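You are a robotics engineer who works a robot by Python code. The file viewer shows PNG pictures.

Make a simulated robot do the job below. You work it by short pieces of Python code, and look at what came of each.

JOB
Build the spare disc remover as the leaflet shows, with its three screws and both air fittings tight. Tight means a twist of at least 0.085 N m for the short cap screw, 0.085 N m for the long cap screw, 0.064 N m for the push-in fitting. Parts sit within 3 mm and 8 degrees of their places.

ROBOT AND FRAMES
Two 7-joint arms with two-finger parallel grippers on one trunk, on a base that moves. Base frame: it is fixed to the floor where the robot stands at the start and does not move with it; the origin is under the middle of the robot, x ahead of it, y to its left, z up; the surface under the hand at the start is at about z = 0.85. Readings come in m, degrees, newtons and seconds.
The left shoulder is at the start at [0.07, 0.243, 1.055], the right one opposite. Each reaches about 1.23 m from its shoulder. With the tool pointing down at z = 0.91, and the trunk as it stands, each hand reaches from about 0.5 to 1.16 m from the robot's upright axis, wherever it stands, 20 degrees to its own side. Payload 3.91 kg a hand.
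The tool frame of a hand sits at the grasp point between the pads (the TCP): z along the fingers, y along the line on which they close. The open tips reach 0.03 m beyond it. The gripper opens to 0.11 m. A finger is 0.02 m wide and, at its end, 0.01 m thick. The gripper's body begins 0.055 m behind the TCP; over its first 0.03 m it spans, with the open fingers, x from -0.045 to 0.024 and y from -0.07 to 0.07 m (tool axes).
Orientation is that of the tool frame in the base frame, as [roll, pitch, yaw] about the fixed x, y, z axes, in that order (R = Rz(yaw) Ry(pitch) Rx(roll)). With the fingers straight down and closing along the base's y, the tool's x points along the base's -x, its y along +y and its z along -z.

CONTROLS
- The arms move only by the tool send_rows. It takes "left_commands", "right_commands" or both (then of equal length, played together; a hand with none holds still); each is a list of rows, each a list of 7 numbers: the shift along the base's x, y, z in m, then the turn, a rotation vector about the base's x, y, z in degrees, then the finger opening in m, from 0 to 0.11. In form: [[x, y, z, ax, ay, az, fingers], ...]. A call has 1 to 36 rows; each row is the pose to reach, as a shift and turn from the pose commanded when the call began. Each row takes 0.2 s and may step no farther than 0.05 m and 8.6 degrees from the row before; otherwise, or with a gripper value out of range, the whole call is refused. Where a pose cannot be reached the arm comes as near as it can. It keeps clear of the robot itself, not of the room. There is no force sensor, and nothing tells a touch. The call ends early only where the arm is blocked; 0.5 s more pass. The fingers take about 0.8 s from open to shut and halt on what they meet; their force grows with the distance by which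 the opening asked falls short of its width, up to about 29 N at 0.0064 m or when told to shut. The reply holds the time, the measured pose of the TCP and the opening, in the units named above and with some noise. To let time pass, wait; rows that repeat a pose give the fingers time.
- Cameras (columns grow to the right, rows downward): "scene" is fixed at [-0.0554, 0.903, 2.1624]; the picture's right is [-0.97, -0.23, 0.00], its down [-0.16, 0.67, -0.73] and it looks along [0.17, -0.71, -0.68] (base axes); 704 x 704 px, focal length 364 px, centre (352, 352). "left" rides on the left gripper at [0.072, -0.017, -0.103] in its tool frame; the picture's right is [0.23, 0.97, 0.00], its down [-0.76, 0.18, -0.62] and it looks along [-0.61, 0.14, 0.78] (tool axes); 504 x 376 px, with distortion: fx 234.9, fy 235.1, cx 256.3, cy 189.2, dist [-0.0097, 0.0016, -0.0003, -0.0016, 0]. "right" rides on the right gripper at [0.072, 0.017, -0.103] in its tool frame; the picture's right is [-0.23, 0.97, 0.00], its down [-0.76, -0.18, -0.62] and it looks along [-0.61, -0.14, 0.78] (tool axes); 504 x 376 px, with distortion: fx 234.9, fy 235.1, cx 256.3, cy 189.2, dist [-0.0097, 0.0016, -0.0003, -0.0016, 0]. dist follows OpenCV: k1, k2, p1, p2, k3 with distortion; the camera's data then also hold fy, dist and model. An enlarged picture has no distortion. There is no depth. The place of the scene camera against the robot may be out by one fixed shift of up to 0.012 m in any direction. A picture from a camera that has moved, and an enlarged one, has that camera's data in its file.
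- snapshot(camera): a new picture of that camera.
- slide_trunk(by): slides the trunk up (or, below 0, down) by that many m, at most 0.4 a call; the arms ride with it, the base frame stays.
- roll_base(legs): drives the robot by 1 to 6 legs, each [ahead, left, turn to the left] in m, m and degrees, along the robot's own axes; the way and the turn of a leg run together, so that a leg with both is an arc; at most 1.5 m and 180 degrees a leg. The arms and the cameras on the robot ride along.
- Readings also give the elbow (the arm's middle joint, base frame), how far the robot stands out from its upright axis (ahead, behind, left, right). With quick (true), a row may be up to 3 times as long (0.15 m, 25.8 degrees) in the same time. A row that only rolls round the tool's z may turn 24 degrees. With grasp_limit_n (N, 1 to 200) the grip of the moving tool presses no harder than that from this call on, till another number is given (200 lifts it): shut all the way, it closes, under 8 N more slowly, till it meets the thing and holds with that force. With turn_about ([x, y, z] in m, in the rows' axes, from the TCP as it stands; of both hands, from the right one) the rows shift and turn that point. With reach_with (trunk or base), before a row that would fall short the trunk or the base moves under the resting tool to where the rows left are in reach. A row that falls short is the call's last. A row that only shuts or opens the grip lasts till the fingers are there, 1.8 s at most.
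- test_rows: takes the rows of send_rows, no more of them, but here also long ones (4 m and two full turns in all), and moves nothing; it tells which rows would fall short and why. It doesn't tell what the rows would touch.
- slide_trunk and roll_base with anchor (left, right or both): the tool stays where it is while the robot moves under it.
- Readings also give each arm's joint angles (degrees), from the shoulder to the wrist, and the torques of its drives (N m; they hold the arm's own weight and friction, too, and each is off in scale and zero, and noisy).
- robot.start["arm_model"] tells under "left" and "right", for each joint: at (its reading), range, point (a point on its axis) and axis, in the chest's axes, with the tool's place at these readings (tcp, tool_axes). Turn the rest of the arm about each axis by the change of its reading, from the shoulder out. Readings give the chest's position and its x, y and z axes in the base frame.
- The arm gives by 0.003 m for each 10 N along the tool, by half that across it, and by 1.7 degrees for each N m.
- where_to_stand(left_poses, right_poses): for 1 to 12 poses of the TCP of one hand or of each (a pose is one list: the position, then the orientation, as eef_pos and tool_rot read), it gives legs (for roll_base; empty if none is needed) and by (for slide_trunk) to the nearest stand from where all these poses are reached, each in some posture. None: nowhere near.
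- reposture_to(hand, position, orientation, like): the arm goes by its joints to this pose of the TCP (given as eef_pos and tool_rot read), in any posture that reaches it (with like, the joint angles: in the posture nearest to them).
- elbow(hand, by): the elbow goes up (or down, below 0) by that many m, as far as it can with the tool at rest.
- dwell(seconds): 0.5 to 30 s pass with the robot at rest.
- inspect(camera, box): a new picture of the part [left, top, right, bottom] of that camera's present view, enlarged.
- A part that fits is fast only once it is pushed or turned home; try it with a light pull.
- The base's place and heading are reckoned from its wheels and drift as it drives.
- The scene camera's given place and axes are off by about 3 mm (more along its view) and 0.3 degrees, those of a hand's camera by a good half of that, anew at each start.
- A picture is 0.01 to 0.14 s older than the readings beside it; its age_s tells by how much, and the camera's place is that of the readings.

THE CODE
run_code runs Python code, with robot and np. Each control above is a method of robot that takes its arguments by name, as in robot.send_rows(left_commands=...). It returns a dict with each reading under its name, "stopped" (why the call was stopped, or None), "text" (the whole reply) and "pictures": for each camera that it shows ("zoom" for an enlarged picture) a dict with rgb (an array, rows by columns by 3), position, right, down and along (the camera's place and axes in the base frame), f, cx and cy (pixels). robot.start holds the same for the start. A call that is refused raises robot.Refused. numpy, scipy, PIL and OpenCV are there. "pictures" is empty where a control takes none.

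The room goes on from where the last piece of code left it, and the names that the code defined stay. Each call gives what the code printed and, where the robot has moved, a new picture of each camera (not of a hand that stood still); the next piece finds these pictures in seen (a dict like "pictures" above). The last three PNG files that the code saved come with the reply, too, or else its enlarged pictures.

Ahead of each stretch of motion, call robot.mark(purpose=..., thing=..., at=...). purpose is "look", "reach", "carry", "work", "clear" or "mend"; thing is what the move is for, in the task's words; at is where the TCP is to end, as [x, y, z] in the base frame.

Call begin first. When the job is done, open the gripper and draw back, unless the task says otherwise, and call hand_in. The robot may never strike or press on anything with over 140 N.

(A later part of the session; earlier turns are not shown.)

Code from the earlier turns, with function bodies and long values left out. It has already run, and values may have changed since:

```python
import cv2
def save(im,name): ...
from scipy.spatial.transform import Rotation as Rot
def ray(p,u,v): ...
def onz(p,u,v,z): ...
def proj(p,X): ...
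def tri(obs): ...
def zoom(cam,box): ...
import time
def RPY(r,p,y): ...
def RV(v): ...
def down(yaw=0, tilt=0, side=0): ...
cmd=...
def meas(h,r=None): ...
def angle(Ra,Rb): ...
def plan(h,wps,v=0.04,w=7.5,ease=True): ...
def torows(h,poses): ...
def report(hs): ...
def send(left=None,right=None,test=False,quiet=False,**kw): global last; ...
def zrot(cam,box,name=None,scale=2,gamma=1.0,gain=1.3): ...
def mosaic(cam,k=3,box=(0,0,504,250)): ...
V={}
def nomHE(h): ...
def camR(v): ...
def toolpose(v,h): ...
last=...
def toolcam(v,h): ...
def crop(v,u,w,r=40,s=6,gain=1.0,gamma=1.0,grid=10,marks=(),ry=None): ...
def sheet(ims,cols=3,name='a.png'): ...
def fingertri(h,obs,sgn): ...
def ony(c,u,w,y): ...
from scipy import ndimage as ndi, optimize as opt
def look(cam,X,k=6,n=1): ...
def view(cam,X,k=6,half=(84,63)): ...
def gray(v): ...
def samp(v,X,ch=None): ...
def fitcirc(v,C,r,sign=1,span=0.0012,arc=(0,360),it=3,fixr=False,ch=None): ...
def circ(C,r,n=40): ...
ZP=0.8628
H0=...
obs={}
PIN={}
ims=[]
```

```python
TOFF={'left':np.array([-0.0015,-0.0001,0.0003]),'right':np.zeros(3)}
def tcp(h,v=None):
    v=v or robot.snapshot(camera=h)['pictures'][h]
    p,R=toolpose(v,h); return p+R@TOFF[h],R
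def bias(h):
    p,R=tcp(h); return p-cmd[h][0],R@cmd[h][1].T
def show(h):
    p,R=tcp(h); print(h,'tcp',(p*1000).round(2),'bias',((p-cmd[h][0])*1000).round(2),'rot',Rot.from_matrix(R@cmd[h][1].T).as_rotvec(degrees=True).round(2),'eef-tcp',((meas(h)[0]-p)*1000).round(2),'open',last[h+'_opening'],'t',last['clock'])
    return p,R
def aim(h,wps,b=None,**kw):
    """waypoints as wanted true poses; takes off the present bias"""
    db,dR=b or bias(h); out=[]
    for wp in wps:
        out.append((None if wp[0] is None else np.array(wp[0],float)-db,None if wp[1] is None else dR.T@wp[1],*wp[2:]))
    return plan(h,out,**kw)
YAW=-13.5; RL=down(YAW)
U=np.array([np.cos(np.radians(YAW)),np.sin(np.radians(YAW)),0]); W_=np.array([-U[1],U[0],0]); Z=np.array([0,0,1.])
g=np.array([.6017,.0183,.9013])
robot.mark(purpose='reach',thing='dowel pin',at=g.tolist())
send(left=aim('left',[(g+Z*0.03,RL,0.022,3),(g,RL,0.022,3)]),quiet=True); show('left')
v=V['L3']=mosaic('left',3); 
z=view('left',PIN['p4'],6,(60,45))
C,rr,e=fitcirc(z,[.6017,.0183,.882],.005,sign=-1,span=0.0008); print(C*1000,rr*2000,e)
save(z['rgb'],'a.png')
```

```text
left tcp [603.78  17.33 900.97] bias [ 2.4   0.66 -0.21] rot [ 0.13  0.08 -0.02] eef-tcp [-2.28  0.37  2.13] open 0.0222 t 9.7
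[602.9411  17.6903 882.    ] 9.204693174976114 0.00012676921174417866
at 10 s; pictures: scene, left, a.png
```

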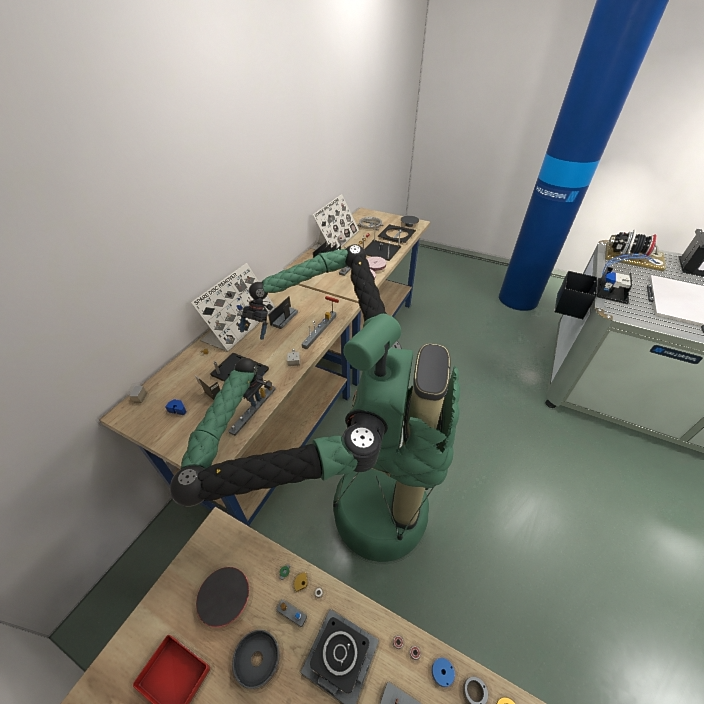

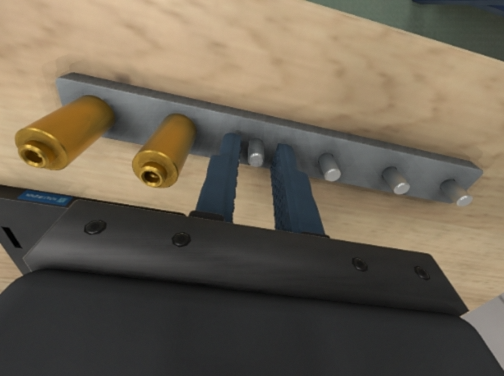

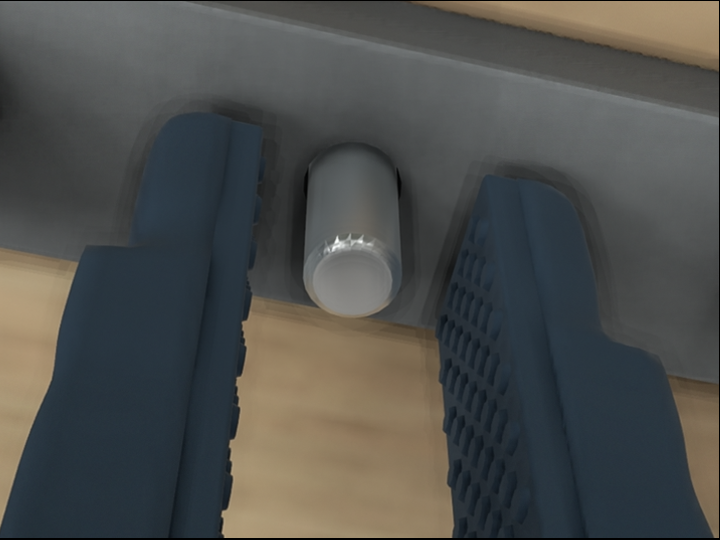

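```python
ZT=0.85
def woodmask(v):
    if 'wm' in v: return v['wm']
    a=cv2.GaussianBlur(v['rgb'],(0,0),1.0).astype(np.float32)+1
    rg=a[...,0]/a[...,1]; gb=a[...,1]/a[...,2]
    m=(a[...,0]>75)&(rg>1.08)&(rg<1.55)&(gb>1.17)&(gb<1.85)
    m=cv2.morphologyEx(m.astype(np.uint8),cv2.MORPH_CLOSE,np.ones((3,3),np.uint8))
    m=cv2.erode(m,np.ones((9,9),np.uint8),borderValue=0); v['wm']=m; return m
OX0,OY0,RES=0.35,-0.85,0.0004
ONX,ONY=2200,3100
gx,gy=np.meshgrid(OX0+RES*np.arange(ONX),OY0+RES*np.arange(ONY))
def intable(x,y):
    u=x*U[0]+y*U[1]; w=x*W_[0]+y*W_[1]; return (u>0.505)&(u<1.15)&(w<0.52)&(w>-0.66)
TM=intable(gx,gy)
def ortho(v,z=ZT):
    P=np.array(v['position']); dx=gx-P[0]; dy=gy-P[1]; dz=z-P[2]
    f=lambda a:(dx*a[0]+dy*a[1]+dz*a[2]).astype(np.float32)
    d=f(v['along']); ok=d>0.02; d=np.where(ok,d,1)
    mu=(v['cx']+v['f']*f(v['right'])/d).astype(np.float32); mv=(v['cy']+v['f']*f(v['down'])/d).astype(np.float32)
    g=np.log(gray(v)+5)
    im=cv2.remap(cv2.GaussianBlur(g,(0,0),0.7),mu,mv,cv2.INTER_LINEAR); m=cv2.remap(woodmask(v),mu,mv,cv2.INTER_NEAREST)*(ok&TM)
    m=m*((dx*dx+dy*dy)<(2.2*dz)**2)
    m=m.astype(np.float32)
    hp=(cv2.GaussianBlur(im*m,(0,0),1.2)/(cv2.GaussianBlur(m,(0,0),1.2)+1e-6)-cv2.GaussianBlur(im*m,(0,0),7)/(cv2.GaussianBlur(m,(0,0),7)+1e-6))*m
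    return hp.astype(np.float32),m
def match(oa,ob,h=30,s=14,step=40,thr=0.75):
    (A,ma),(B,mb)=oa,ob; out=[]
    ok=cv2.erode((ma*mb).astype(np.uint8),np.ones((2*h+9,2*h+9),np.uint8))
    ys,xs=np.nonzero(ok[::step,::step])
    for y,x in zip(ys*step,xs*step):
        if min(y,x)<h+s or y>=ONY-h-s or x>=ONX-h-s: continue
        c=cv2.matchTemplate(B[y-h-s:y+h+s+1,x-h-s:x+h+s+1],A[y-h:y+h+1,x-h:x+h+1],cv2.TM_CCOEFF_NORMED)
        j,i=np.unravel_index(c.argmax(),c.shape)
        if c[j,i]<thr or min(i,j)<1 or max(i,j)>2*s-1: continue
        gr=np.array([c[j,i+1]-c[j,i-1],c[j+1,i]-c[j-1,i]])/2
        hxy=(c[j+1,i+1]+c[j-1,i-1]-c[j+1,i-1]-c[j-1,i+1])/4
        Hs=np.array([[c[j,i+1]+c[j,i-1]-2*c[j,i],hxy],[hxy,c[j+1,i]+c[j-1,i]-2*c[j,i]]])
        if np.linalg.eigvalsh(Hs).max()>-1e-3: continue
        d=-np.linalg.solve(Hs,gr)
        if np.abs(d).max()>1.5: continue
        out.append([OX0+RES*x,OY0+RES*y,OX0+RES*(x+i-s+d[0]),OY0+RES*(y+j-s+d[1]),c[j,i]])
    return np.array(out).reshape(-1,5)
O={k:ortho(V[k]) for k in ('L0','L2','L3','R2','R1')}
import itertools
MT={}
for a,b in itertools.combinations(O,2):
    m=match(O[a],O[b],step=25); MT[a,b]=m
    if len(m): d=(m[:,2:4]-m[:,:2])*1000; print(a,b,len(m),np.median(d,0),d.std(0),m[:,4].mean())
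```

```text
L0 L2 366 [-0.5705  0.0631] [0.2891 0.4443] 0.9589320543359537
L0 L3 58 [ 0.2467 -1.0074] [0.3444 0.4147] 0.9267486200250429
L0 R2 113 [ 1.697  -4.3531] [1.247  0.9594] 0.9596473384747463
L0 R1 6 [ 0.3467 -2.426 ] [0.0878 0.0542] 0.9659110506375631
L2 L3 75 [ 1.006  -0.9194] [0.199  0.3538] 0.9365616877873738
L2 R2 80 [ 0.4979 -2.4278] [0.869  1.2178] 0.9572027891874313
L3 R2 2 [ 0.3002 -3.0411] [0.0623 0.1826] 0.9052629470825195
R2 R1 116 [-0.1321  3.1181] [0.1648 0.2669] 0.9656069114290434
at 10 s; pictures: none, as the robot has not moved
```

```python
def Rc_(v): return np.stack([v['right'],v['down'],v['along']],1)
def dirs_from_world(v,XY,z):
    X=np.c_[XY,np.full(len(XY),z)]-v['position']; d=X@Rc_(v); return d/d[:,2:3]
PAIRS=[(a,b,dirs_from_world(V[a],m[:,:2],ZT),dirs_from_world(V[b],m[:,2:4],ZT)) for (a,b),m in MT.items() if len(m)]
def hand(k): return 'left' if k[0]=='L' else 'right'
def basepose(k,src):
    v=V[k]
    if src=='cam': return np.array(v['position']),camR(v)
    t,Rc=nomHE(hand(k)); return v['tp']+v['tR']@t,v['tR']@Rc
keys=['L0','L2','L3','R2','R1']
HO=[(n,k[:2],np.array([(q[0]-V[k]['cx'])/V[k]['f'],(q[1]-V[k]['cy'])/V[k]['f'],1])) for (n,k),q in obs.items()]
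def solve(src,sp=1e-6,sr=1e-6):
    B={k:basepose(k,src) for k in keys}
    def poses(x):
        P={}
        for i,k in enumerate(keys):
            m=x[2:8] if k[0]=='L' else x[8:14]; e=x[14+6*i:20+6*i]; p,R=B[k]
            P[k]=(p+R@m[:3]*1e-3+e[:3]*sp, Rot.from_rotvec(e[3:]*sr).as_matrix()@R@Rot.from_rotvec(m[3:]*1e-3).as_matrix())
        return P
    def hit(P,d,z):
        D=d@P[1].T; return P[0][:2]+D[...,:2]*((z-P[0][2])/D[...,2:3])
    def res(x,info=False):
        P=poses(x); r=[]
        for a,b,da,db in PAIRS:
            e=(hit(P[a],da,ZT+x[0]*1e-3)-hit(P[b],db,ZT+x[0]*1e-3))*1000
            if info: print('  ',a,b,np.median(e,0).round(2),e.std(0).round(2))
            r.append(e.ravel()/0.15/max(1,np.sqrt(len(e)/30)))
        for n in H0:
            q=np.array([hit(P[k],d,ZP+x[1]*1e-3) for m,k,d in HO if m==n])*1000
            if info: print('  ',n,q.mean(0).round(2),(q-q.mean(0)).ravel().round(2))
            r.append((q-q.mean(0)).ravel()/0.07)
        r+= [x[2:5]/1.5,x[5:8]/3,x[8:11]/1.5,x[11:14]/3,x[14:]]
        return np.concatenate(r)
    s=opt.least_squares(res,np.zeros(14+6*len(keys)),loss='soft_l1',f_scale=2)
    print(src,'cost',s.cost,'zt,zp',s.x[:2],'mount L',s.x[2:8].round(2),'R',s.x[8:14].round(2)); res(s.x,True)
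    for i,k in enumerate(keys): e=s.x[14+6*i:20+6*i]; print('   ',k,(e[:3]*sp*1000).round(2),np.degrees(e[3:]*sr).round(3))
    return poses(s.x),s.x
for src in ('cam','eef'): solve(src,3e-4,6e-4)
```

```text
cam cost 112.65397851753421 zt,zp [-0.13    2.1209] mount L [-0.38 -0.31 -1.3  -0.73 -0.52  1.87] R [-0.69 -0.53  0.92 -3.29  6.94 -1.93]
   L0 L2 [ 0.01 -0.  ] [0.07 0.14]
   L0 L3 [0.01 0.01] [0.06 0.16]
   L0 R2 [-0.02  0.  ] [0.06 0.17]
   L0 R1 [ 0.02 -0.03] [0.02 0.03]
   L2 L3 [-0.   -0.01] [0.07 0.17]
   L2 R2 [-0.01  0.01] [0.05 0.1 ]
   L3 R2 [0.02 0.22] [0.08 0.13]
   R2 R1 [0.   0.01] [0.06 0.12]
   A [689.03 -74.69] [ 0.05  0.04  0.03 -0.03 -0.08 -0.01]
   S [716.23 -81.19] [ 0.08  0.02 -0.03  0.   -0.04 -0.02]
   B [743.45 -87.65] [ 0.02 -0.02 -0.02  0.02]
   C [ 775.65 -107.67] [-0.02 -0.04  0.02  0.04]
   D [ 806.76 -115.06] [0. 0.]
   s1 [ 757.71 -174.3 ] [-0.01  0.02  0.01 -0.02]
   s2 [ 792.66 -182.65] [-0.01  0.03  0.01 -0.03]
    L0 [ 0.42 -0.09 -0.03] [0.017 0.02  0.028]
    L2 [ 0.15 -0.17 -0.02] [-0.015 -0.004 -0.049]
    L3 [-0.86  0.37  0.08] [-0.004 -0.012  0.01 ]
    R2 [-0.01  0.    0.22] [0.031 0.014 0.064]
    R1 [ 0.02 -0.07 -0.25] [-0.021  0.013 -0.047]
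eef cost 121.20944768733852 zt,zp [2.3393 4.5037] mount L [-0.31 -0.94 -1.94 -1.18 -2.03  3.78] R [ 0.65 -0.87  0.19 -3.7   4.82 -0.32]
   L0 L2 [ 0.01 -0.  ] [0.08 0.14]
   L0 L3 [0.01 0.  ] [0.06 0.16]
   L0 R2 [-0.02  0.  ] [0.06 0.17]
   L0 R1 [ 0.03 -0.02] [0.03 0.02]
   L2 L3 [ 0.   -0.01] [0.07 0.17]
   L2 R2 [0.   0.01] [0.06 0.1 ]
   L3 R2 [0.02 0.22] [0.08 0.13]
   R2 R1 [-0.    0.01] [0.05 0.13]
   A [687.24 -74.86] [ 0.05  0.04  0.03 -0.04 -0.08 -0.01]
   S [714.27 -81.43] [ 0.07  0.02 -0.03  0.   -0.04 -0.02]
   B [741.34 -87.95] [ 0.01 -0.02 -0.01  0.02]
   C [ 773.31 -107.99] [-0.02 -0.04  0.02  0.04]
   D [ 804.24 -115.47] [0. 0.]
   s1 [ 755.22 -174.24] [-0.01  0.02  0.01 -0.02]
   s2 [ 789.97 -182.68] [-0.02  0.03  0.02 -0.03]
    L0 [ 0.47 -0.08 -0.43] [ 0.042  0.078 -0.008]
    L2 [-1.15 -0.12  1.48] [-0.034 -0.019  0.014]
    L3 [ 0.13  0.3  -0.19] [-0.016 -0.029 -0.015]
    R2 [-0.04 -0.07  0.01] [-0.021  0.003  0.013]
    R1 [ 0.07 -0.   -0.04] [ 0.002 -0.033 -0.002]
at 10 s; pictures: none, as the robot has not moved
```

```python
P_,x_=solve('cam',7e-4,6e-4)
zt=ZT+x_[0]*1e-3; zp=ZP+x_[1]*1e-3
def hit(P,d,z):
    D=d@P[1].T; return P[0][:2]+D[...,:2]*((z-P[0][2])/D[...,2:3])
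HH={n:np.mean([hit(P_[k],d,zp) for m,k,d in HO if m==n],0) for n in H0}
dist=lambda a,b:np.linalg.norm(HH[a]-HH[b])
sc=(.056+.036+.032)/(dist('A','B')+dist('s1','s2')+dist('C','D')); print('scale',sc,'thick',(zp-zt)*sc)
c0=np.array([.72,-.08,zt]); tomap=lambda X:np.array([.72,-.08,.85])+(np.array(X)-c0)*sc
HOLE={n:tomap([*HH[n],zp]) for n in HH}
ZP=float(HOLE['A'][2])
a=HOLE['B']-HOLE['A']+HOLE['D']-HOLE['C']+HOLE['s2']-HOLE['s1']; YAW=float(np.degrees(np.arctan2(a[1],a[0]))); print('yaw',YAW,ZP)
U=np.array([np.cos(np.radians(YAW)),np.sin(np.radians(YAW)),0]); W_=np.array([-U[1],U[0],0])
PO=np.array([*HOLE['S'][:2],ZP])
def PL(u,w,z=0): return PO+(u*U+w*W_+z*Z)/1000
def toPL(X): d=np.array(X)-PO; return (np.stack([d@U,d@W_,d@Z],-1)*1000).round(2)
for n in HOLE: print(n,toPL(HOLE[n]))
MOUNT={'left':x_[2:8].copy(),'right':x_[8:14].copy()}
def setpose(v,p,R):
    if 'given' not in v: v['given']=(np.array(v['position'],float),camR(v))
    v['position']=np.array(p); v['right'],v['down'],v['along']=R[:,0].copy(),R[:,1].copy(),R[:,2].copy()
for k in keys: setpose(V[k],tomap(P_[k][0]),P_[k][1])
for k in ('L2h','R2h'): setpose(V[k],V[k[:2]]['position'],camR(V[k[:2]]))
for k in keys:
    h=hand(k); p,R=tcp(h,V[k]); print(k,'true-cmd',((p-V[k]['cmd'][0])*1000).round(2),Rot.from_matrix(R@V[k]['cmd'][1].T).as_rotvec(degrees=True).round(2),'true-eef',((p-V[k]['tp'])*1000).round(2))
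```

```text
cam cost 107.3555285326514 zt,zp [0.1674 2.4092] mount L [-0.34  0.13 -1.06 -0.75 -1.49  3.05] R [-0.48 -0.63  0.82 -3.52  5.68 -1.18]
   L0 L2 [ 0.01 -0.01] [0.07 0.14]
   L0 L3 [0.   0.01] [0.06 0.16]
   L0 R2 [-0.02  0.  ] [0.06 0.17]
   L0 R1 [ 0.01 -0.01] [0.03 0.03]
   L2 L3 [-0.   -0.01] [0.07 0.16]
   L2 R2 [-0.    0.01] [0.05 0.1 ]
   L3 R2 [0.02 0.21] [0.08 0.13]
   R2 R1 [-0.    0.01] [0.06 0.12]
   A [689.31 -74.81] [ 0.05  0.04  0.03 -0.03 -0.08 -0.01]
   S [716.48 -81.35] [ 0.08  0.02 -0.03  0.01 -0.05 -0.02]
   B [743.68 -87.85] [ 0.02 -0.02 -0.02  0.02]
   C [ 775.83 -107.91] [-0.02 -0.04  0.02  0.04]
   D [ 806.91 -115.34] [0. 0.]
   s1 [ 757.79 -174.47] [-0.01  0.02  0.01 -0.02]
   s2 [ 792.72 -182.87] [-0.01  0.03  0.01 -0.03]
    L0 [ 0.54 -0.25 -0.06] [0.019 0.024 0.028]
    L2 [ 0.19 -0.12  0.06] [-0.013 -0.001 -0.048]
    L3 [-0.86  0.43  0.19] [-0.009 -0.019  0.007]
    R2 [0.05 0.1  0.4 ] [0.024 0.005 0.063]
    R1 [-0.01 -0.14 -0.62] [-0.01   0.009 -0.048]
scale 1.0018113671419424 thick 0.015069059059167505
yaw -13.489072173855583 0.8650690590591675
A [-28.     0.02   0.  ]
S [0. 0. 0.]
B [28.01  0.03  0.  ]
C [ 64.02 -12.     0.  ]
D [ 96.03 -11.98   0.  ]
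s1 [ 62.01 -81.06   0.  ]
s2 [ 97.99 -81.08   0.  ]
L0 true-cmd [ 1.19 -0.63  0.42] [ 0.21  0.02 -0.13] true-eef [ 1.09 -0.33  0.62]
L2 true-cmd [-0.3   1.35  1.74] [ 0.16  0.07 -0.  ] true-eef [-0.8  -0.75  1.34]
L3 true-cmd [0.73 0.76 1.09] [ 0.16  0.02 -0.2 ] true-eef [ 0.6  -0.27 -0.83]
R2 true-cmd [-0.68  0.89  1.79] [ 0.54 -0.01  0.22] true-eef [ 1.2  -1.3  -1.31]
R1 true-cmd [0.63 2.83 2.28] [ 0.16 -0.34  0.33] true-eef [ 2.84 -0.77 -0.98]
at 10 s; pictures: none, as the robot has not moved
```

```python
REF=np.zeros((ONY,ONX),np.float32); REFW=np.zeros((ONY,ONX),np.float32)
def addref(v,o=None,gain=1.0):
    global REF,REFW
    hp,m=o or ortho(v); P=v['position']
    d2=(gx-P[0])**2+(gy-P[1])**2+(P[2]-ZT)**2
    w=(cv2.erode(m,np.ones((7,7),np.uint8))*gain*(0.09/np.maximum(d2,0.05))*((P[2]-ZT)**2/d2)).astype(np.float32)
    REF+=hp*w; REFW+=w
for k in keys: addref(V[k])
POSE={}; LOG=[]
LM={n:(HOLE[n],r) for n,r in (('A',.0051),('B',.0051),('C',.0051),('D',.0051),('S',.0028),('s1',.0061),('s2',.0061))}
def mounted(v,h):
    p,R=v.get('given') or (np.array(v['position'],float),camR(v)); m=MOUNT[h]
    return p+R@m[:3]*1e-3,R@Rot.from_rotvec(m[3:]*1e-3).as_matrix()
def loc(h,k=2.5,add=True,holes=True,verbose=True,extra=()):
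    v=mosaic(h,k,(0,0,504,250)); p0,R0_=mounted(v,h); setpose(v,p0,R0_)
    ref=(REF/np.maximum(REFW,1e-6),(REFW>1e-4).astype(np.float32))
    o=ortho(v); m=match(o,ref,h=22,s=12,step=16,thr=0.8)
    if len(m)>400: m=m[np.random.choice(len(m),400,replace=False)]
    D=dirs_from_world(v,m[:,:2],ZT); X=np.c_[m[:,2:4],np.full(len(m),ZT)]
    Wt=np.tile(np.array([1/0.08,1/0.2])/max(1,np.sqrt(len(m)/40)),(len(m),1))
    def fit(D,X,Wt):
        def res(x):
            R=Rot.from_rotvec(x[3:]*1e-3).as_matrix()@R0_; p=p0+x[:3]*1e-3; d=D@R.T
            e=(p+d*((X[:,2]-p[2])/d[:,2])[:,None]-X)*1000
            return np.r_[(np.stack([e@U,e@W_],1)*Wt).ravel(),x[:3]/1.0,x[3:]/0.7]
        s=opt.least_squares(res,np.zeros(6),loss='soft_l1',f_scale=1.5)
        setpose(v,p0+s.x[:3]*1e-3,Rot.from_rotvec(s.x[3:]*1e-3).as_matrix()@R0_); return s
    s=fit(D,X,Wt); used=[]
    if holes:
        for n,(C,r) in LM.items():
            q=proj(v,C)
            if not(15<q[0]<v['rgb'].shape[1]-15 and 15<q[1]<v['rgb'].shape[0]-15): continue
            gi=samp(v,circ(C,r*0.3)); go=samp(v,circ(C,r+0.002))
            if not(np.median(gi)<0.75*np.median(go) and go.max()<1.35*np.median(go) and go.min()>0.7*np.median(go) and np.median(go)<110): continue
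            C2,r2,e=fitcirc(v,C,r,span=0.0012)
            if abs(r2-r)<0.0002 and e<0.0001:
                used.append(n); D=np.r_[D,dirs_from_world(v,C2[None,:2],C[2])]; X=np.r_[X,[C]]; Wt=np.r_[Wt,[[1/0.05,1/0.05]]]
        if used: s=fit(D,X,Wt)
    cov=np.linalg.inv(s.jac.T@s.jac); sd=np.sqrt(np.diag(cov))[:3]
    POSE[h]=(v['given'],(v['position'].copy(),camR(v)))
    if add and len(m)>40 and sd.max()<0.2: addref(v,gain=0.3)
    p,R=tcp(h,v); LOG.append((h,p,R,cmd[h][0].copy(),cmd[h][1].copy(),v['tp']))
    if verbose: print(f'loc {h}: n={len(m)} holes={used} rms={np.sqrt(np.mean(s.fun[:-6]**2)):.2f} sd={sd.round(2)} corr={s.x.round(2)}\n   tcp',(p*1000).round(2),'PL',toPL(p),'bias',((p-cmd[h][0])*1000).round(2),'rot',Rot.from_matrix(R@cmd[h][1].T).as_rotvec(degrees=True).round(2),'eef-tcp',((v['tp']-p)*1000).round(2),'open',v['open'])
    V['last'+h]=v; return v
def fix(v,h):
    gp,gR=np.array(v['position'],float),camR(v)
    (p0,R0_),(p1,R1)=POSE[h]
    if np.linalg.norm(gp-p0)<0.002: setpose(v,p1+(gp-p0),R1@R0_.T@gR)
    else: setpose(v,*mounted(v,h))
    return v
_view=view
def view(cam,X,k=6,half=(42,31)):
    s=robot.snapshot(camera=cam)['pictures'][cam]; u,w=proj(s,X)
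    u=min(max(u,half[0]),504-half[0]); w=min(max(w,half[1]),376-half[1])
    return fix(mosaic(cam,k,(u-half[0],w-half[1],u+half[0],w+half[1])),cam)
def tcp(h,v=None):
    if v is None: v=fix(dict(robot.snapshot(camera=h)['pictures'][h]),h)
    p,R=toolpose(v,h); return p+R@TOFF[h],R
t=time.time(); vl=loc('left',add=False); vr=loc('right',add=False); print(time.time()-t)
z=view('left',PIN['p4'],6,(60,45))
for k in (z,V['L2h'],V['L0']):
    C,rr,e=fitcirc(k,[.6012,.0181,.8835],.005,sign=-1,span=0.0005,fixr=True); print(C*1000,rr*2000,e)
save(np.clip(128+ (REF/np.maximum(REFW,1e-6))[::-3,::-3].T*3000,0,255),'a.png')
```

```text
loc left: n=312 holes=[] rms=0.27 sd=[0.07 0.08 0.09] corr=[-1.19  0.64  0.32 -0.06 -0.38  0.25]
   tcp [602.14  17.48 902.29] PL [-134.24   69.44   37.22] bias [0.76 0.8  1.11] rot [ 0.16  0.02 -0.19] eef-tcp [-0.64  0.22  0.81] open 0.0222
loc right: n=400 holes=['A', 'B', 'C', 'D', 's1', 's2'] rms=0.47 sd=[0.05 0.05 0.05] corr=[ 0.23 -0.24 -1.4   1.08 -0.35  0.8 ]
   tcp [ 731.52 -291.19 1017.8 ] PL [  63.57 -200.53  152.73] bias [-0.66  1.7   1.  ] rot [0.52 0.02 0.21] eef-tcp [-1.42  0.59  1.8 ] open 0.1101
7.329769849777222
[601.428   18.3137 883.5   ] 10.0 8.456266616229934e-05
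[601.6835  18.4033 883.5   ] 10.0 9.073310252427618e-05
[601.7909  17.8808 883.5   ] 10.0 0.00018344818641852855
at 10 s; pictures: a.png
```

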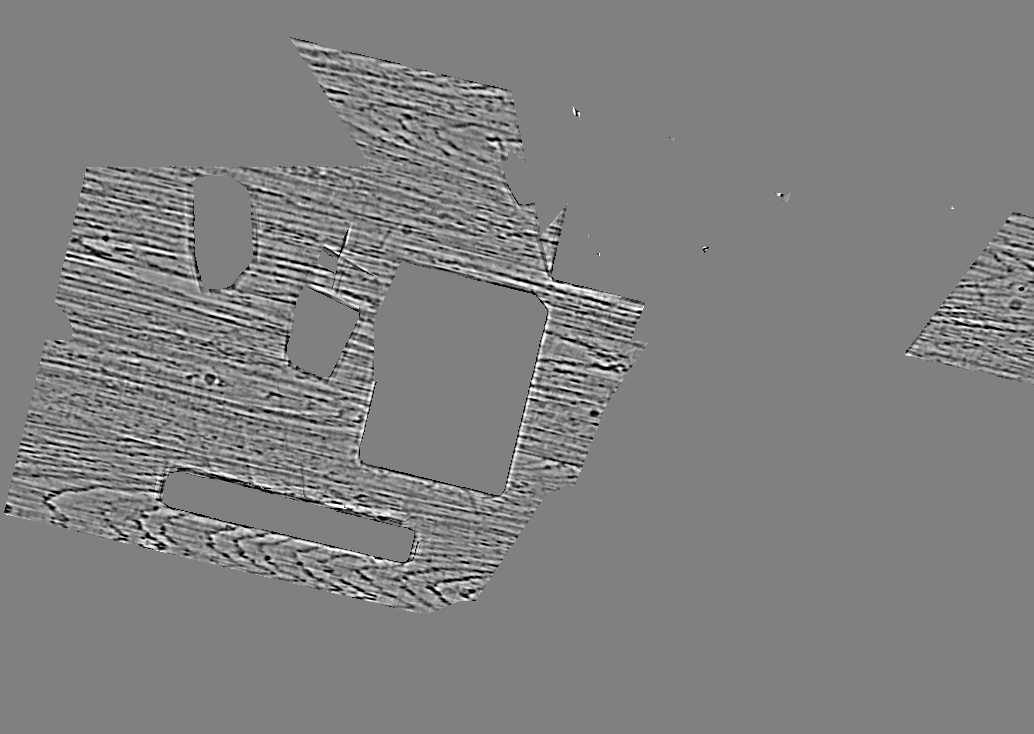

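```python
def height(v,base,u,w):
    o,d=ray(v,u,w); t=((np.array(base)-o)[:2]@d[:2])/(d[:2]@d[:2]); return o+t*d
v=V['R2h']
b=onz(v,301,470,ZP); print('post front base',toPL(b))
bc=b+W_*0.006
print('shoulder',toPL(height(v,bc,315,717)),'top',toPL(height(v,bc,318,754)))
for n,q,z in [('brk foot far',(440,541),.85),('brk foot near',(683,521),.85)]:
    print(n,toPL(onz(v,*q,z)))
v=V['R2']
print('brk top corner',toPL(tri([(v,866,627),(V['L0'],628,497)])[0]),'brk top near right',toPL(tri([(v,876,608),(V['L0'],573,458)])[0]), 'blade',toPL(tri([(v,693,644),(V['L0'],539,604)])[0]))
for n,q in {'cFR':(433,268),'cNR':(1081,107),'cNL':(1012,401),'cFL':(609,479)}.items(): print(n,toPL(onz(v,*q,ZP)))
```

```text
post front base [141.98  -1.92   0.  ]
shoulder [144.43   3.34  69.18] top [144.33   3.37  79.23]
brk foot far [121.26  77.29 -15.07]
brk foot near [ 43.85  95.39 -15.07]
brk top corner [ 53.32 133.6   80.45] brk top near right [44.24 97.23 79.31] blade [162.57 109.13  78.76]
cFR [ 179.32 -142.6     0.  ]
cNR [ -45.48 -141.84    0.  ]
cNL [-45.89  24.99   0.  ]
cFL [180.83  21.54   0.  ]
at 10 s; pictures: none, as the robot has not moved
```

```python
g=np.array([.6015,.0183,.9023])
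b=bias('left')
send(left=aim('left',[(g,RL,0.012,1),(g,RL,0.0,1),(g,RL,0.0,2)],b),quiet=True)
print(last['left_opening'])
t=PL(96,-12,56)
robot.mark(purpose='carry',thing='dowel pin',at=PL(96,-12,40).tolist())
send(left=aim('left',[(g+Z*0.012,RL,0,2),(g+Z*0.04+U*0.01,RL,0,1),(PL(-60,45,85),RL,0,2),(PL(70,-5,75),RL,0,4),(PL(96,-12,64),RL,0,2),(t,RL,0,2)],b),quiet=True)
vl=loc('left'); vr=loc('right')
zl=view('left',PL(96,-12,10),6,(42,31)); zr=view('right',PL(96,-12,15),6,(42,31))
sheet([crop(zl,252,186,250,1.5,1.5,0.8,0,ry=186),crop(zr,252,186,250,1.5,1.8,0.8,0,ry=186)],2)
```

```text
0.0086
loc left: n=137 holes=['B', 'C', 's1', 's2'] rms=0.45 sd=[0.07 0.05 0.06] corr=[-0.39  1.11  1.16  1.82 -1.01 -0.23]
   tcp [ 806.55 -115.28  920.66] PL [ 95.51 -11.98  55.59] bias [0.29 0.93 0.71] rot [ 0.27 -0.06 -0.14] eef-tcp [-0.55  0.28 -0.86] open 0.0086
loc right: n=400 holes=['A', 'C', 'D', 's1', 's2'] rms=0.43 sd=[0.05 0.05 0.05] corr=[-0.16 -0.41 -1.14  1.18 -0.78  0.75]
   tcp [ 731.28 -291.66 1018.3 ] PL [  63.45 -201.05  153.23] bias [-0.9   1.23  1.5 ] rot [ 0.53 -0.01  0.2 ] eef-tcp [-1.18  0.76  1.6 ] open 0.1101
at 14 s; pictures: scene, left, a.png
```

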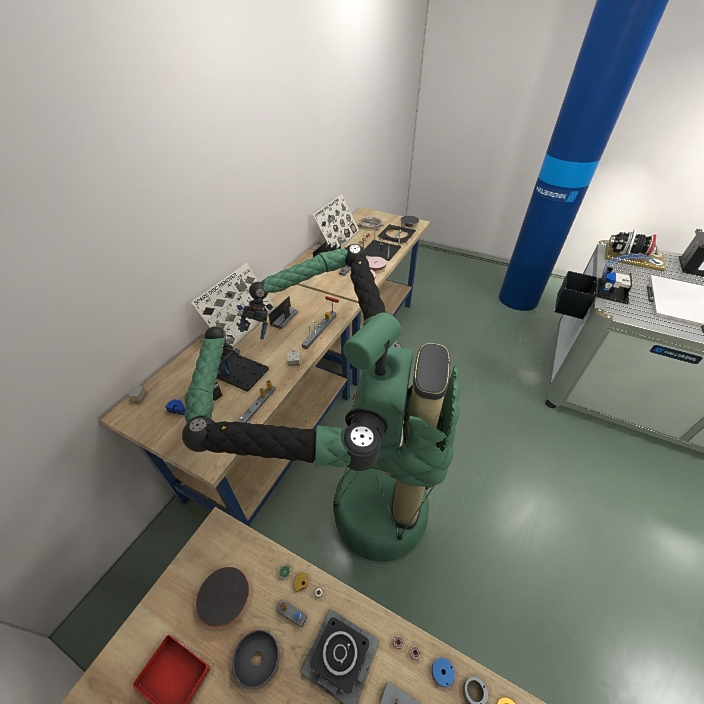

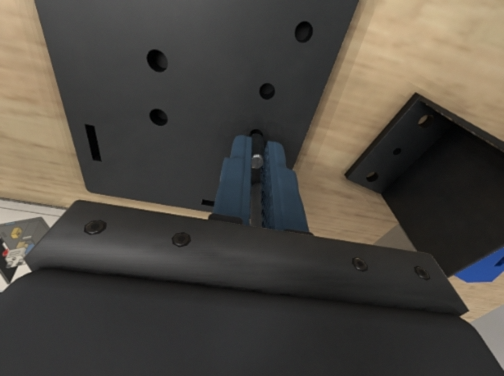

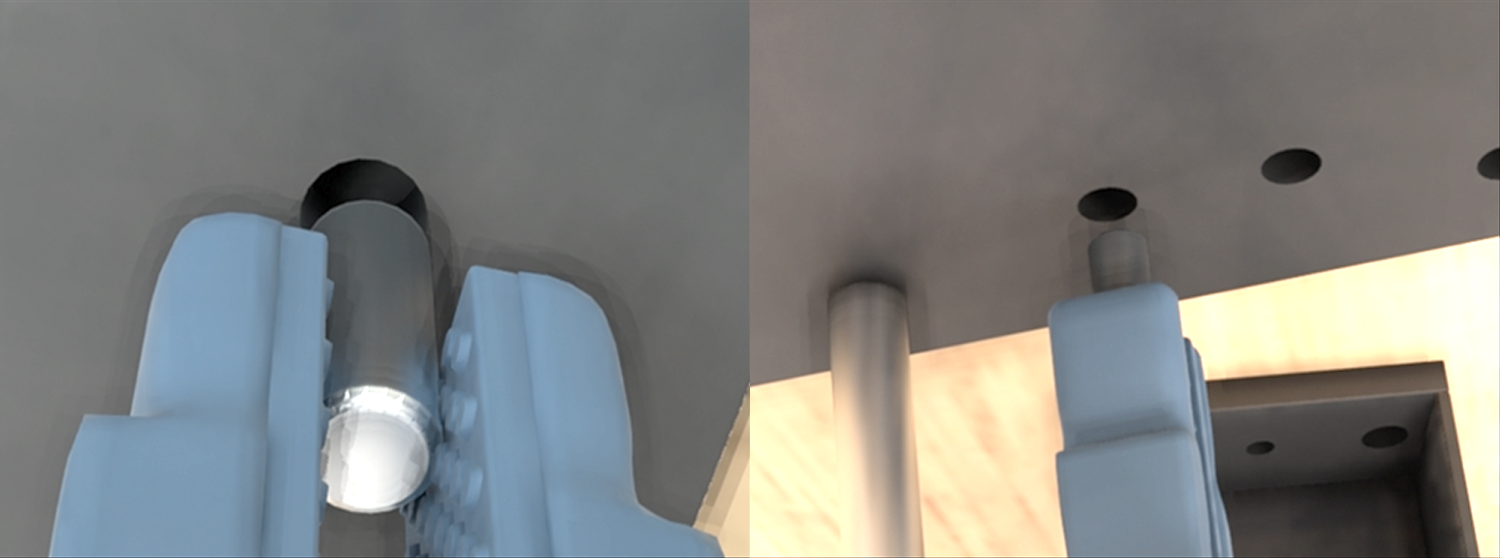

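```python
def logim(v):
    if 'lg' not in v: v['lg']=cv2.GaussianBlur(np.log(v['rgb'].astype(np.float32)+12),(0,0),0.8)
    return v['lg']
def arc(C,r,a0,a1,n=24,R=None):
    th=np.radians(np.linspace(a0,a1,n)); P=np.stack([np.cos(th),np.sin(th),0*th],1)*r
    return np.array(C)+(P if R is None else P@R.T)
def az(v,C):
    d=v['position']-np.array(C); return np.degrees(np.arctan2(d[1],d[0]))
def near(v,C,r,half=75,n=24): a=az(v,C); return (v,arc(C,r,a-half,a+half,n))
def far(v,C,r,half=75,n=24): a=az(v,C)+180; return (v,arc(C,r,a-half,a+half,n))
def seg(v,A,B,n=14,t0=0.08,t1=0.92): return (v,np.array(A)+np.linspace(t0,t1,n)[:,None]*(np.array(B)-np.array(A)))
def sides(v,A,B,r,n=12,which=(1,-1)):
    A=np.array(A);B=np.array(B); ax=(B-A)/np.linalg.norm(B-A); d=v['position']-A; d=d-ax*(d@ax); D=np.linalg.norm(d); d/=D; s=np.cross(ax,d)
    return [seg(v,A+o,B+o,n,0,1) for o in [r*(k*s*np.sqrt(1-(r/D)**2)+d*r/D) for k in which]]
def edgefit(model,x0,search=(8,4,2.5),prior=None,name='fit.png',gain=1.6,gamma=0.8,size=560,verbose=True):
    x=np.array(x0,float); x0=x.copy(); prior=np.full(len(x),50.) if prior is None else np.array(prior,float)
    for S in search:
        T=[]
        for v,P in model(x):
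            q=proj(v,P); t=np.gradient(q,axis=0); t/=np.linalg.norm(t,axis=1,keepdims=True)+1e-9; n=np.stack([-t[:,1],t[:,0]],1)
            s=np.arange(-S-1,S+1.01,0.25); L=logim(v)
            I=0
            for o in (-1.5,0,1.5):
                Q=q[:,None]+s[None,:,None]*n[:,None]+o*t[:,None]
                I=I+np.stack([ndi.map_coordinates(L[...,c],[Q[...,1],Q[...,0]],order=1,mode='nearest') for c in range(3)],-1)/3
            G=np.linalg.norm(ndi.gaussian_filter1d(I,2.5,axis=1,order=1),axis=2)[:,4:-4]*4; ss=s[4:-4]
            G=ndi.gaussian_filter1d(G,0.8,axis=0,mode='nearest')
            j=(G*np.exp(-0.5*(ss/(1.2*S))**2)).argmax(1); g=G[np.arange(len(q)),j]
            ins=(q[:,0]>2)&(q[:,1]>2)&(q[:,0]<L.shape[1]-3)&(q[:,1]<L.shape[0]-3)
            w=np.clip(g/0.04,0,1)*(j>0)*(j<len(ss)-1)*ins
            T.append((q+ss[j][:,None]*n,n,w))
        def res(x): return np.concatenate([((proj(v,P)-t)*n).sum(1)*w/0.5 for (v,P),(t,n,w) in zip(model(x),T)]+[(x-x0)/prior])
        sol=opt.least_squares(res,x,loss='cauchy',f_scale=1.5,diff_step=None); x=sol.x
    sd=np.sqrt(np.diag(np.linalg.pinv(sol.jac.T@sol.jac)))
    M=model(x)
    if verbose: print('fit',x.round(2),'sd',sd.round(2),'res px',[round(float(np.median(np.abs(((proj(v,P)-t)*n).sum(1)))),1) for (v,P),(t,n,w) in zip(M,T)])
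    if name: overlay(M,name,gain,gamma,size)
    return x
def overlay(M,name='fit.png',gain=1.6,gamma=0.8,size=560,pad=25):
    vs=[]
    for v,P in M:
        if not any(v is u for u in vs): vs.append(v)
    ims=[]
    for u in vs:
        q=np.concatenate([np.atleast_2d(proj(v,P)) for v,P in M if v is u]); lo,hi=q.min(0),q.max(0); c=(lo+hi)/2; r=int(max(hi-lo)/2+pad)
        ims.append(crop(u,c[0],c[1],r,size/2/r,gain,gamma,0,marks=[q]))
    sheet(ims,3,name)
def pinmodel(zl,zr,show_top=True):
    def m(x):
        B=PL(x[0],x[1],x[2]); T=PL(x[0]+x[4],x[1],x[2]+x[3]); ax=(T-B)/np.linalg.norm(T-B)
        return [near(zl,B+ax*0.001,.005,55),near(zr,B,.004,50)]+sides(zr,B+ax*.0015,B+ax*.010,.005)+[far(zl,T-ax*0.001,.005,45)]+sides(zl,B+ax*.004,B+ax*.02,.005,which=(-1,))
    return m
print(toPL(tri([(zl,364/1.5+2,252/1.5),(zr,(1118-750)/1.5+2,243/1.5)])[0]))
x=edgefit(pinmodel(zl,zr),[95.5,-12,8,30,0],search=(10,5,2.5),prior=[50,50,50,50,.5])
```

```text
[ 94.87 -12.24   8.4 ]
fit [ 95.16 -12.03   8.18  30.57  -0.45] sd [0.03 0.02 0.06 0.19 0.14] res px [0.1, 0.5, 0.2, 0.1, 0.1, 0.0]
at 14 s; pictures: fit.png
```

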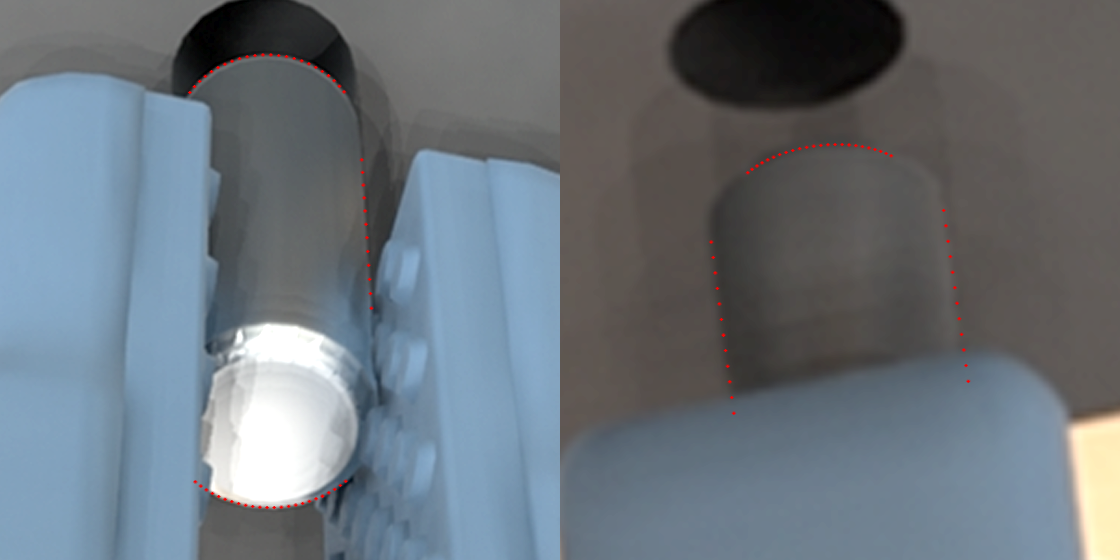

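```python
def rel(h,steps,**kw):
    """steps: (du,dw,dz in mm from the present command, nrows[,opening])"""
    p0=cmd[h][0].copy()
    return plan(h,[(p0+(s[0]*U+s[1]*W_+s[2]*Z)/1000,None,s[4] if len(s)>4 else None,s[3]) for s in steps])
def both(X,half=(42,31)):
    vl=loc('left'); vr=loc('right'); return view('left',X,6,half),view('right',X,6,half)
send(left=rel('left',[(0.85,0.03,-7.0,2)]),quiet=True)
zl,zr=both(PL(96,-12,10))
x=edgefit(pinmodel(zl,zr),[96,-12,1.2,30,0],search=(6,4,2.5),prior=[50,50,50,50,.5])
print(last['left_joint torques'])
```

```text
loc left: n=201 holes=['B', 'C', 's1', 's2'] rms=1.10 sd=[0.06 0.06 0.06] corr=[ 0.88  1.23  0.5   0.64  0.33 -1.33]
   tcp [ 807.23 -115.29  914.14] PL [ 96.17 -11.83  49.07] bias [0.13 1.1  1.18] rot [ 0.25 -0.   -0.15] eef-tcp [-1.33 -0.61 -0.74] open 0.0086
loc right: n=400 holes=['A', 'C', 's1', 's2'] rms=0.33 sd=[0.05 0.05 0.05] corr=[-0.25 -0.41 -1.06  1.16 -0.9   0.86]
   tcp [ 731.37 -291.46 1018.26] PL [  63.49 -200.84  153.19] bias [-0.81  1.43  1.46] rot [ 0.52 -0.    0.21] eef-tcp [-1.07  0.76  1.54] open 0.1101
fit [ 95.86 -11.88   1.38  30.99  -0.65] sd [0.02 0.02 0.04 0.18 0.13] res px [0.0, 0.0, 0.0, 1.0, 0.1, 0.0]
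[51.83, -0.24, 20.48, -3.49, -0.15, -0.22, -0.16]
at 15 s; pictures: scene, left, fit.png
```

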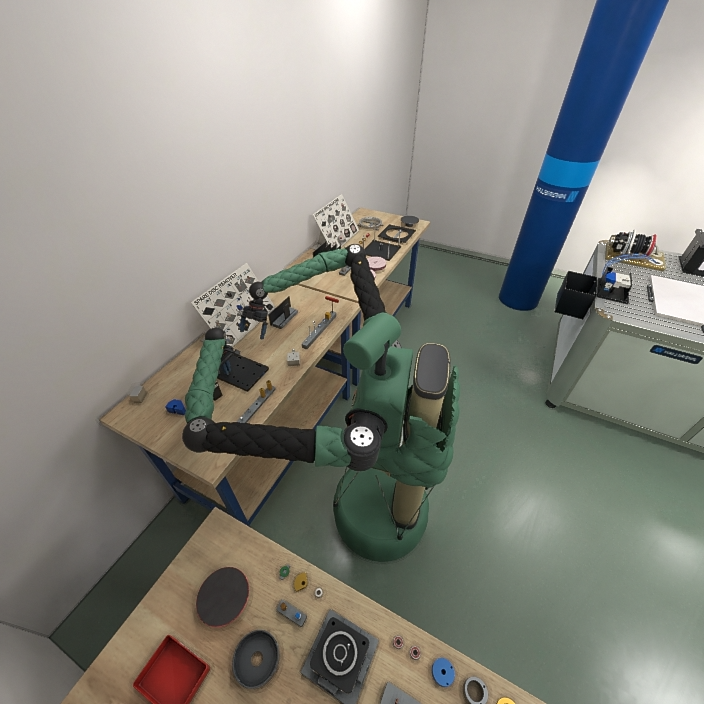

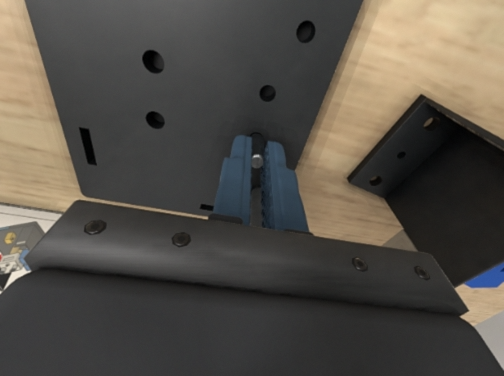

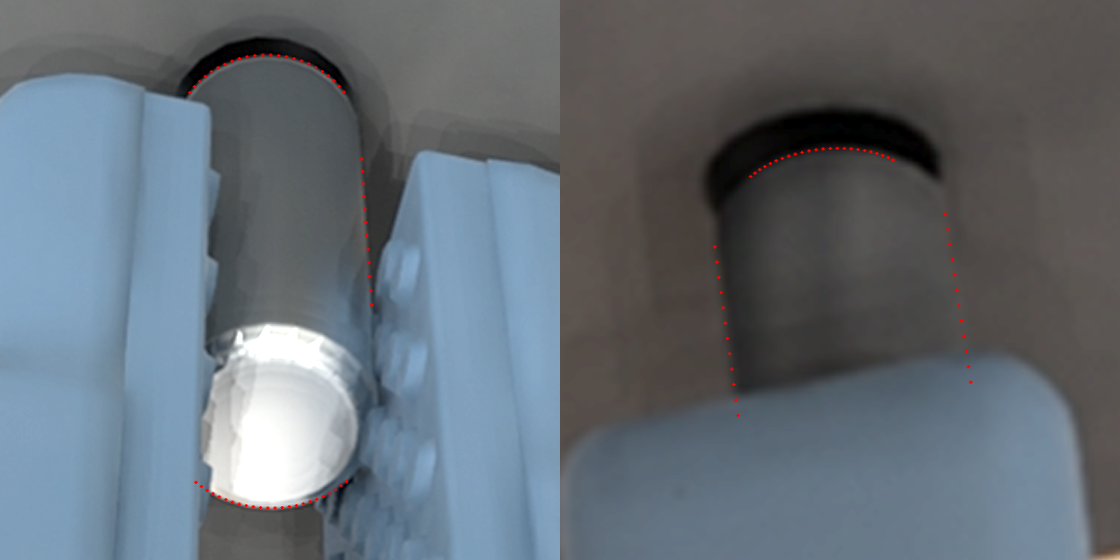

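```python
robot.mark(purpose='work',thing='dowel pin',at=PL(96,-12,35.5).tolist())
send(left=rel('left',[(0.15,-0.1,-4,2),(0.15,-0.1,-13.6,3)]),quiet=True)
zl,zr=both(PL(96,-12,10))
print(last['left_joint torques'])
sheet([crop(zl,252,186,250,1.2,1.5,0.8,0,ry=186),crop(zr,252,186,250,1.2,1.8,0.8,0,ry=186)],2)
```

```text
loc left: n=118 holes=['C', 's1', 's2'] rms=0.44 sd=[0.06 0.06 0.06] corr=[-0.37  1.14  0.24  0.99  0.37 -0.04]
   tcp [ 807.14 -115.79  900.99] PL [ 96.2  -12.34  35.92] bias [-0.08  0.73  1.63] rot [ 0.29 -0.09 -0.13] eef-tcp [-0.74  0.59  0.31] open 0.0086
loc right: n=400 holes=['C', 's1', 's2'] rms=0.29 sd=[0.05 0.05 0.05] corr=[-0.03 -0.34 -1.11  1.05 -0.76  0.78]
   tcp [ 731.38 -291.39 1018.29] PL [  63.49 -200.77  153.22] bias [-0.79  1.49  1.49] rot [ 0.51 -0.    0.21] eef-tcp [-1.18  0.69  1.51] open 0.1101
[51.3, -0.63, 20.04, -3.21, -0.12, -0.32, -0.11]
at 16 s; pictures: scene, left, a.png
```

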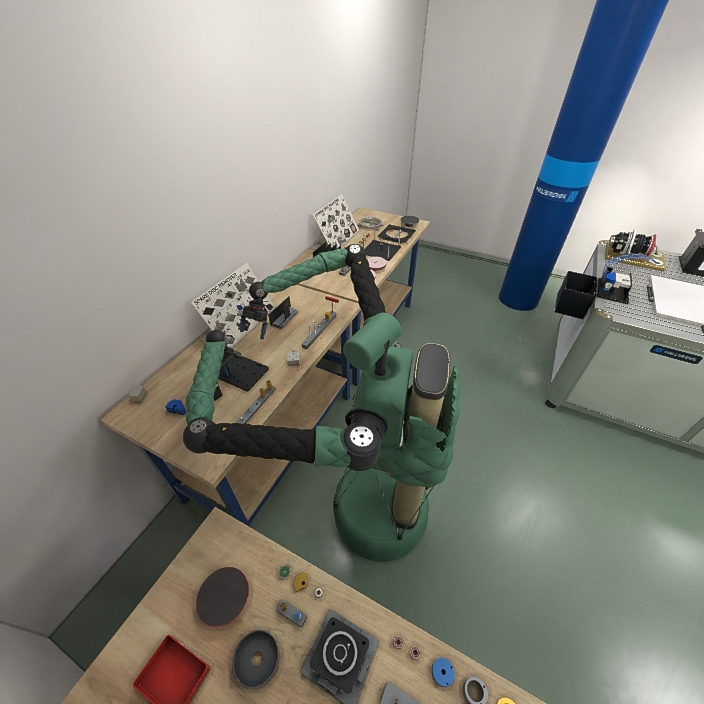

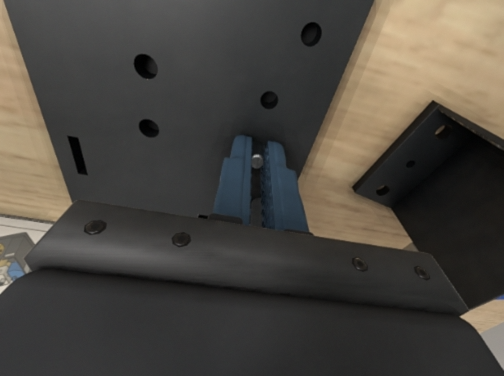

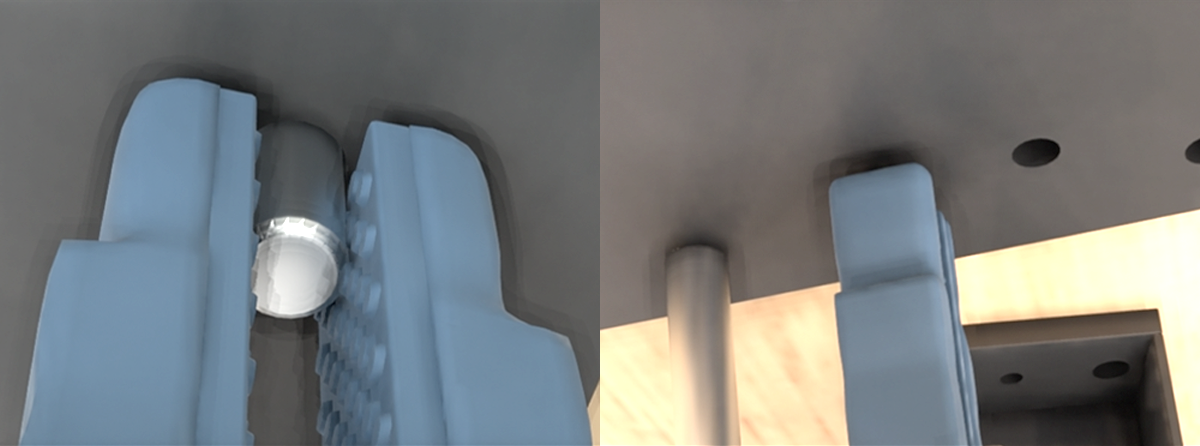

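```python
send(left=rel('left',[(0,0.1,-4,2)]),quiet=True)
vl=loc('left'); zl=view('left',PL(96,-12,10))
print(last['left_joint torques'])
def pintop(z,u,w,h0=18,name='fit.png'):
    return edgefit(lambda x:[far(z,PL(u,w+x[1],x[0]-1),.005,50)],[h0,0],search=(10,5,2.5),prior=[50,.3],name=name)
pintop(zl,96,-12);
```

```text
loc left: n=135 holes=['B', 'C', 's1', 's2'] rms=0.46 sd=[0.06 0.05 0.06] corr=[-0.25  1.15  0.36  1.17  0.77 -0.02]
   tcp [ 807.04 -115.79  900.95] PL [ 96.09 -12.36  35.88] bias [-0.21  0.63  5.59] rot [ 0.28 -0.19 -0.13] eef-tcp [-0.74  0.49  0.25] open 0.0086
[45.41, -1.59, 16.68, -3.44, -0.02, -0.38, -0.19]
fit [18.   -0.19] sd [0.03 0.03] res px [0.2]
at 17 s; pictures: scene, fit.png
```

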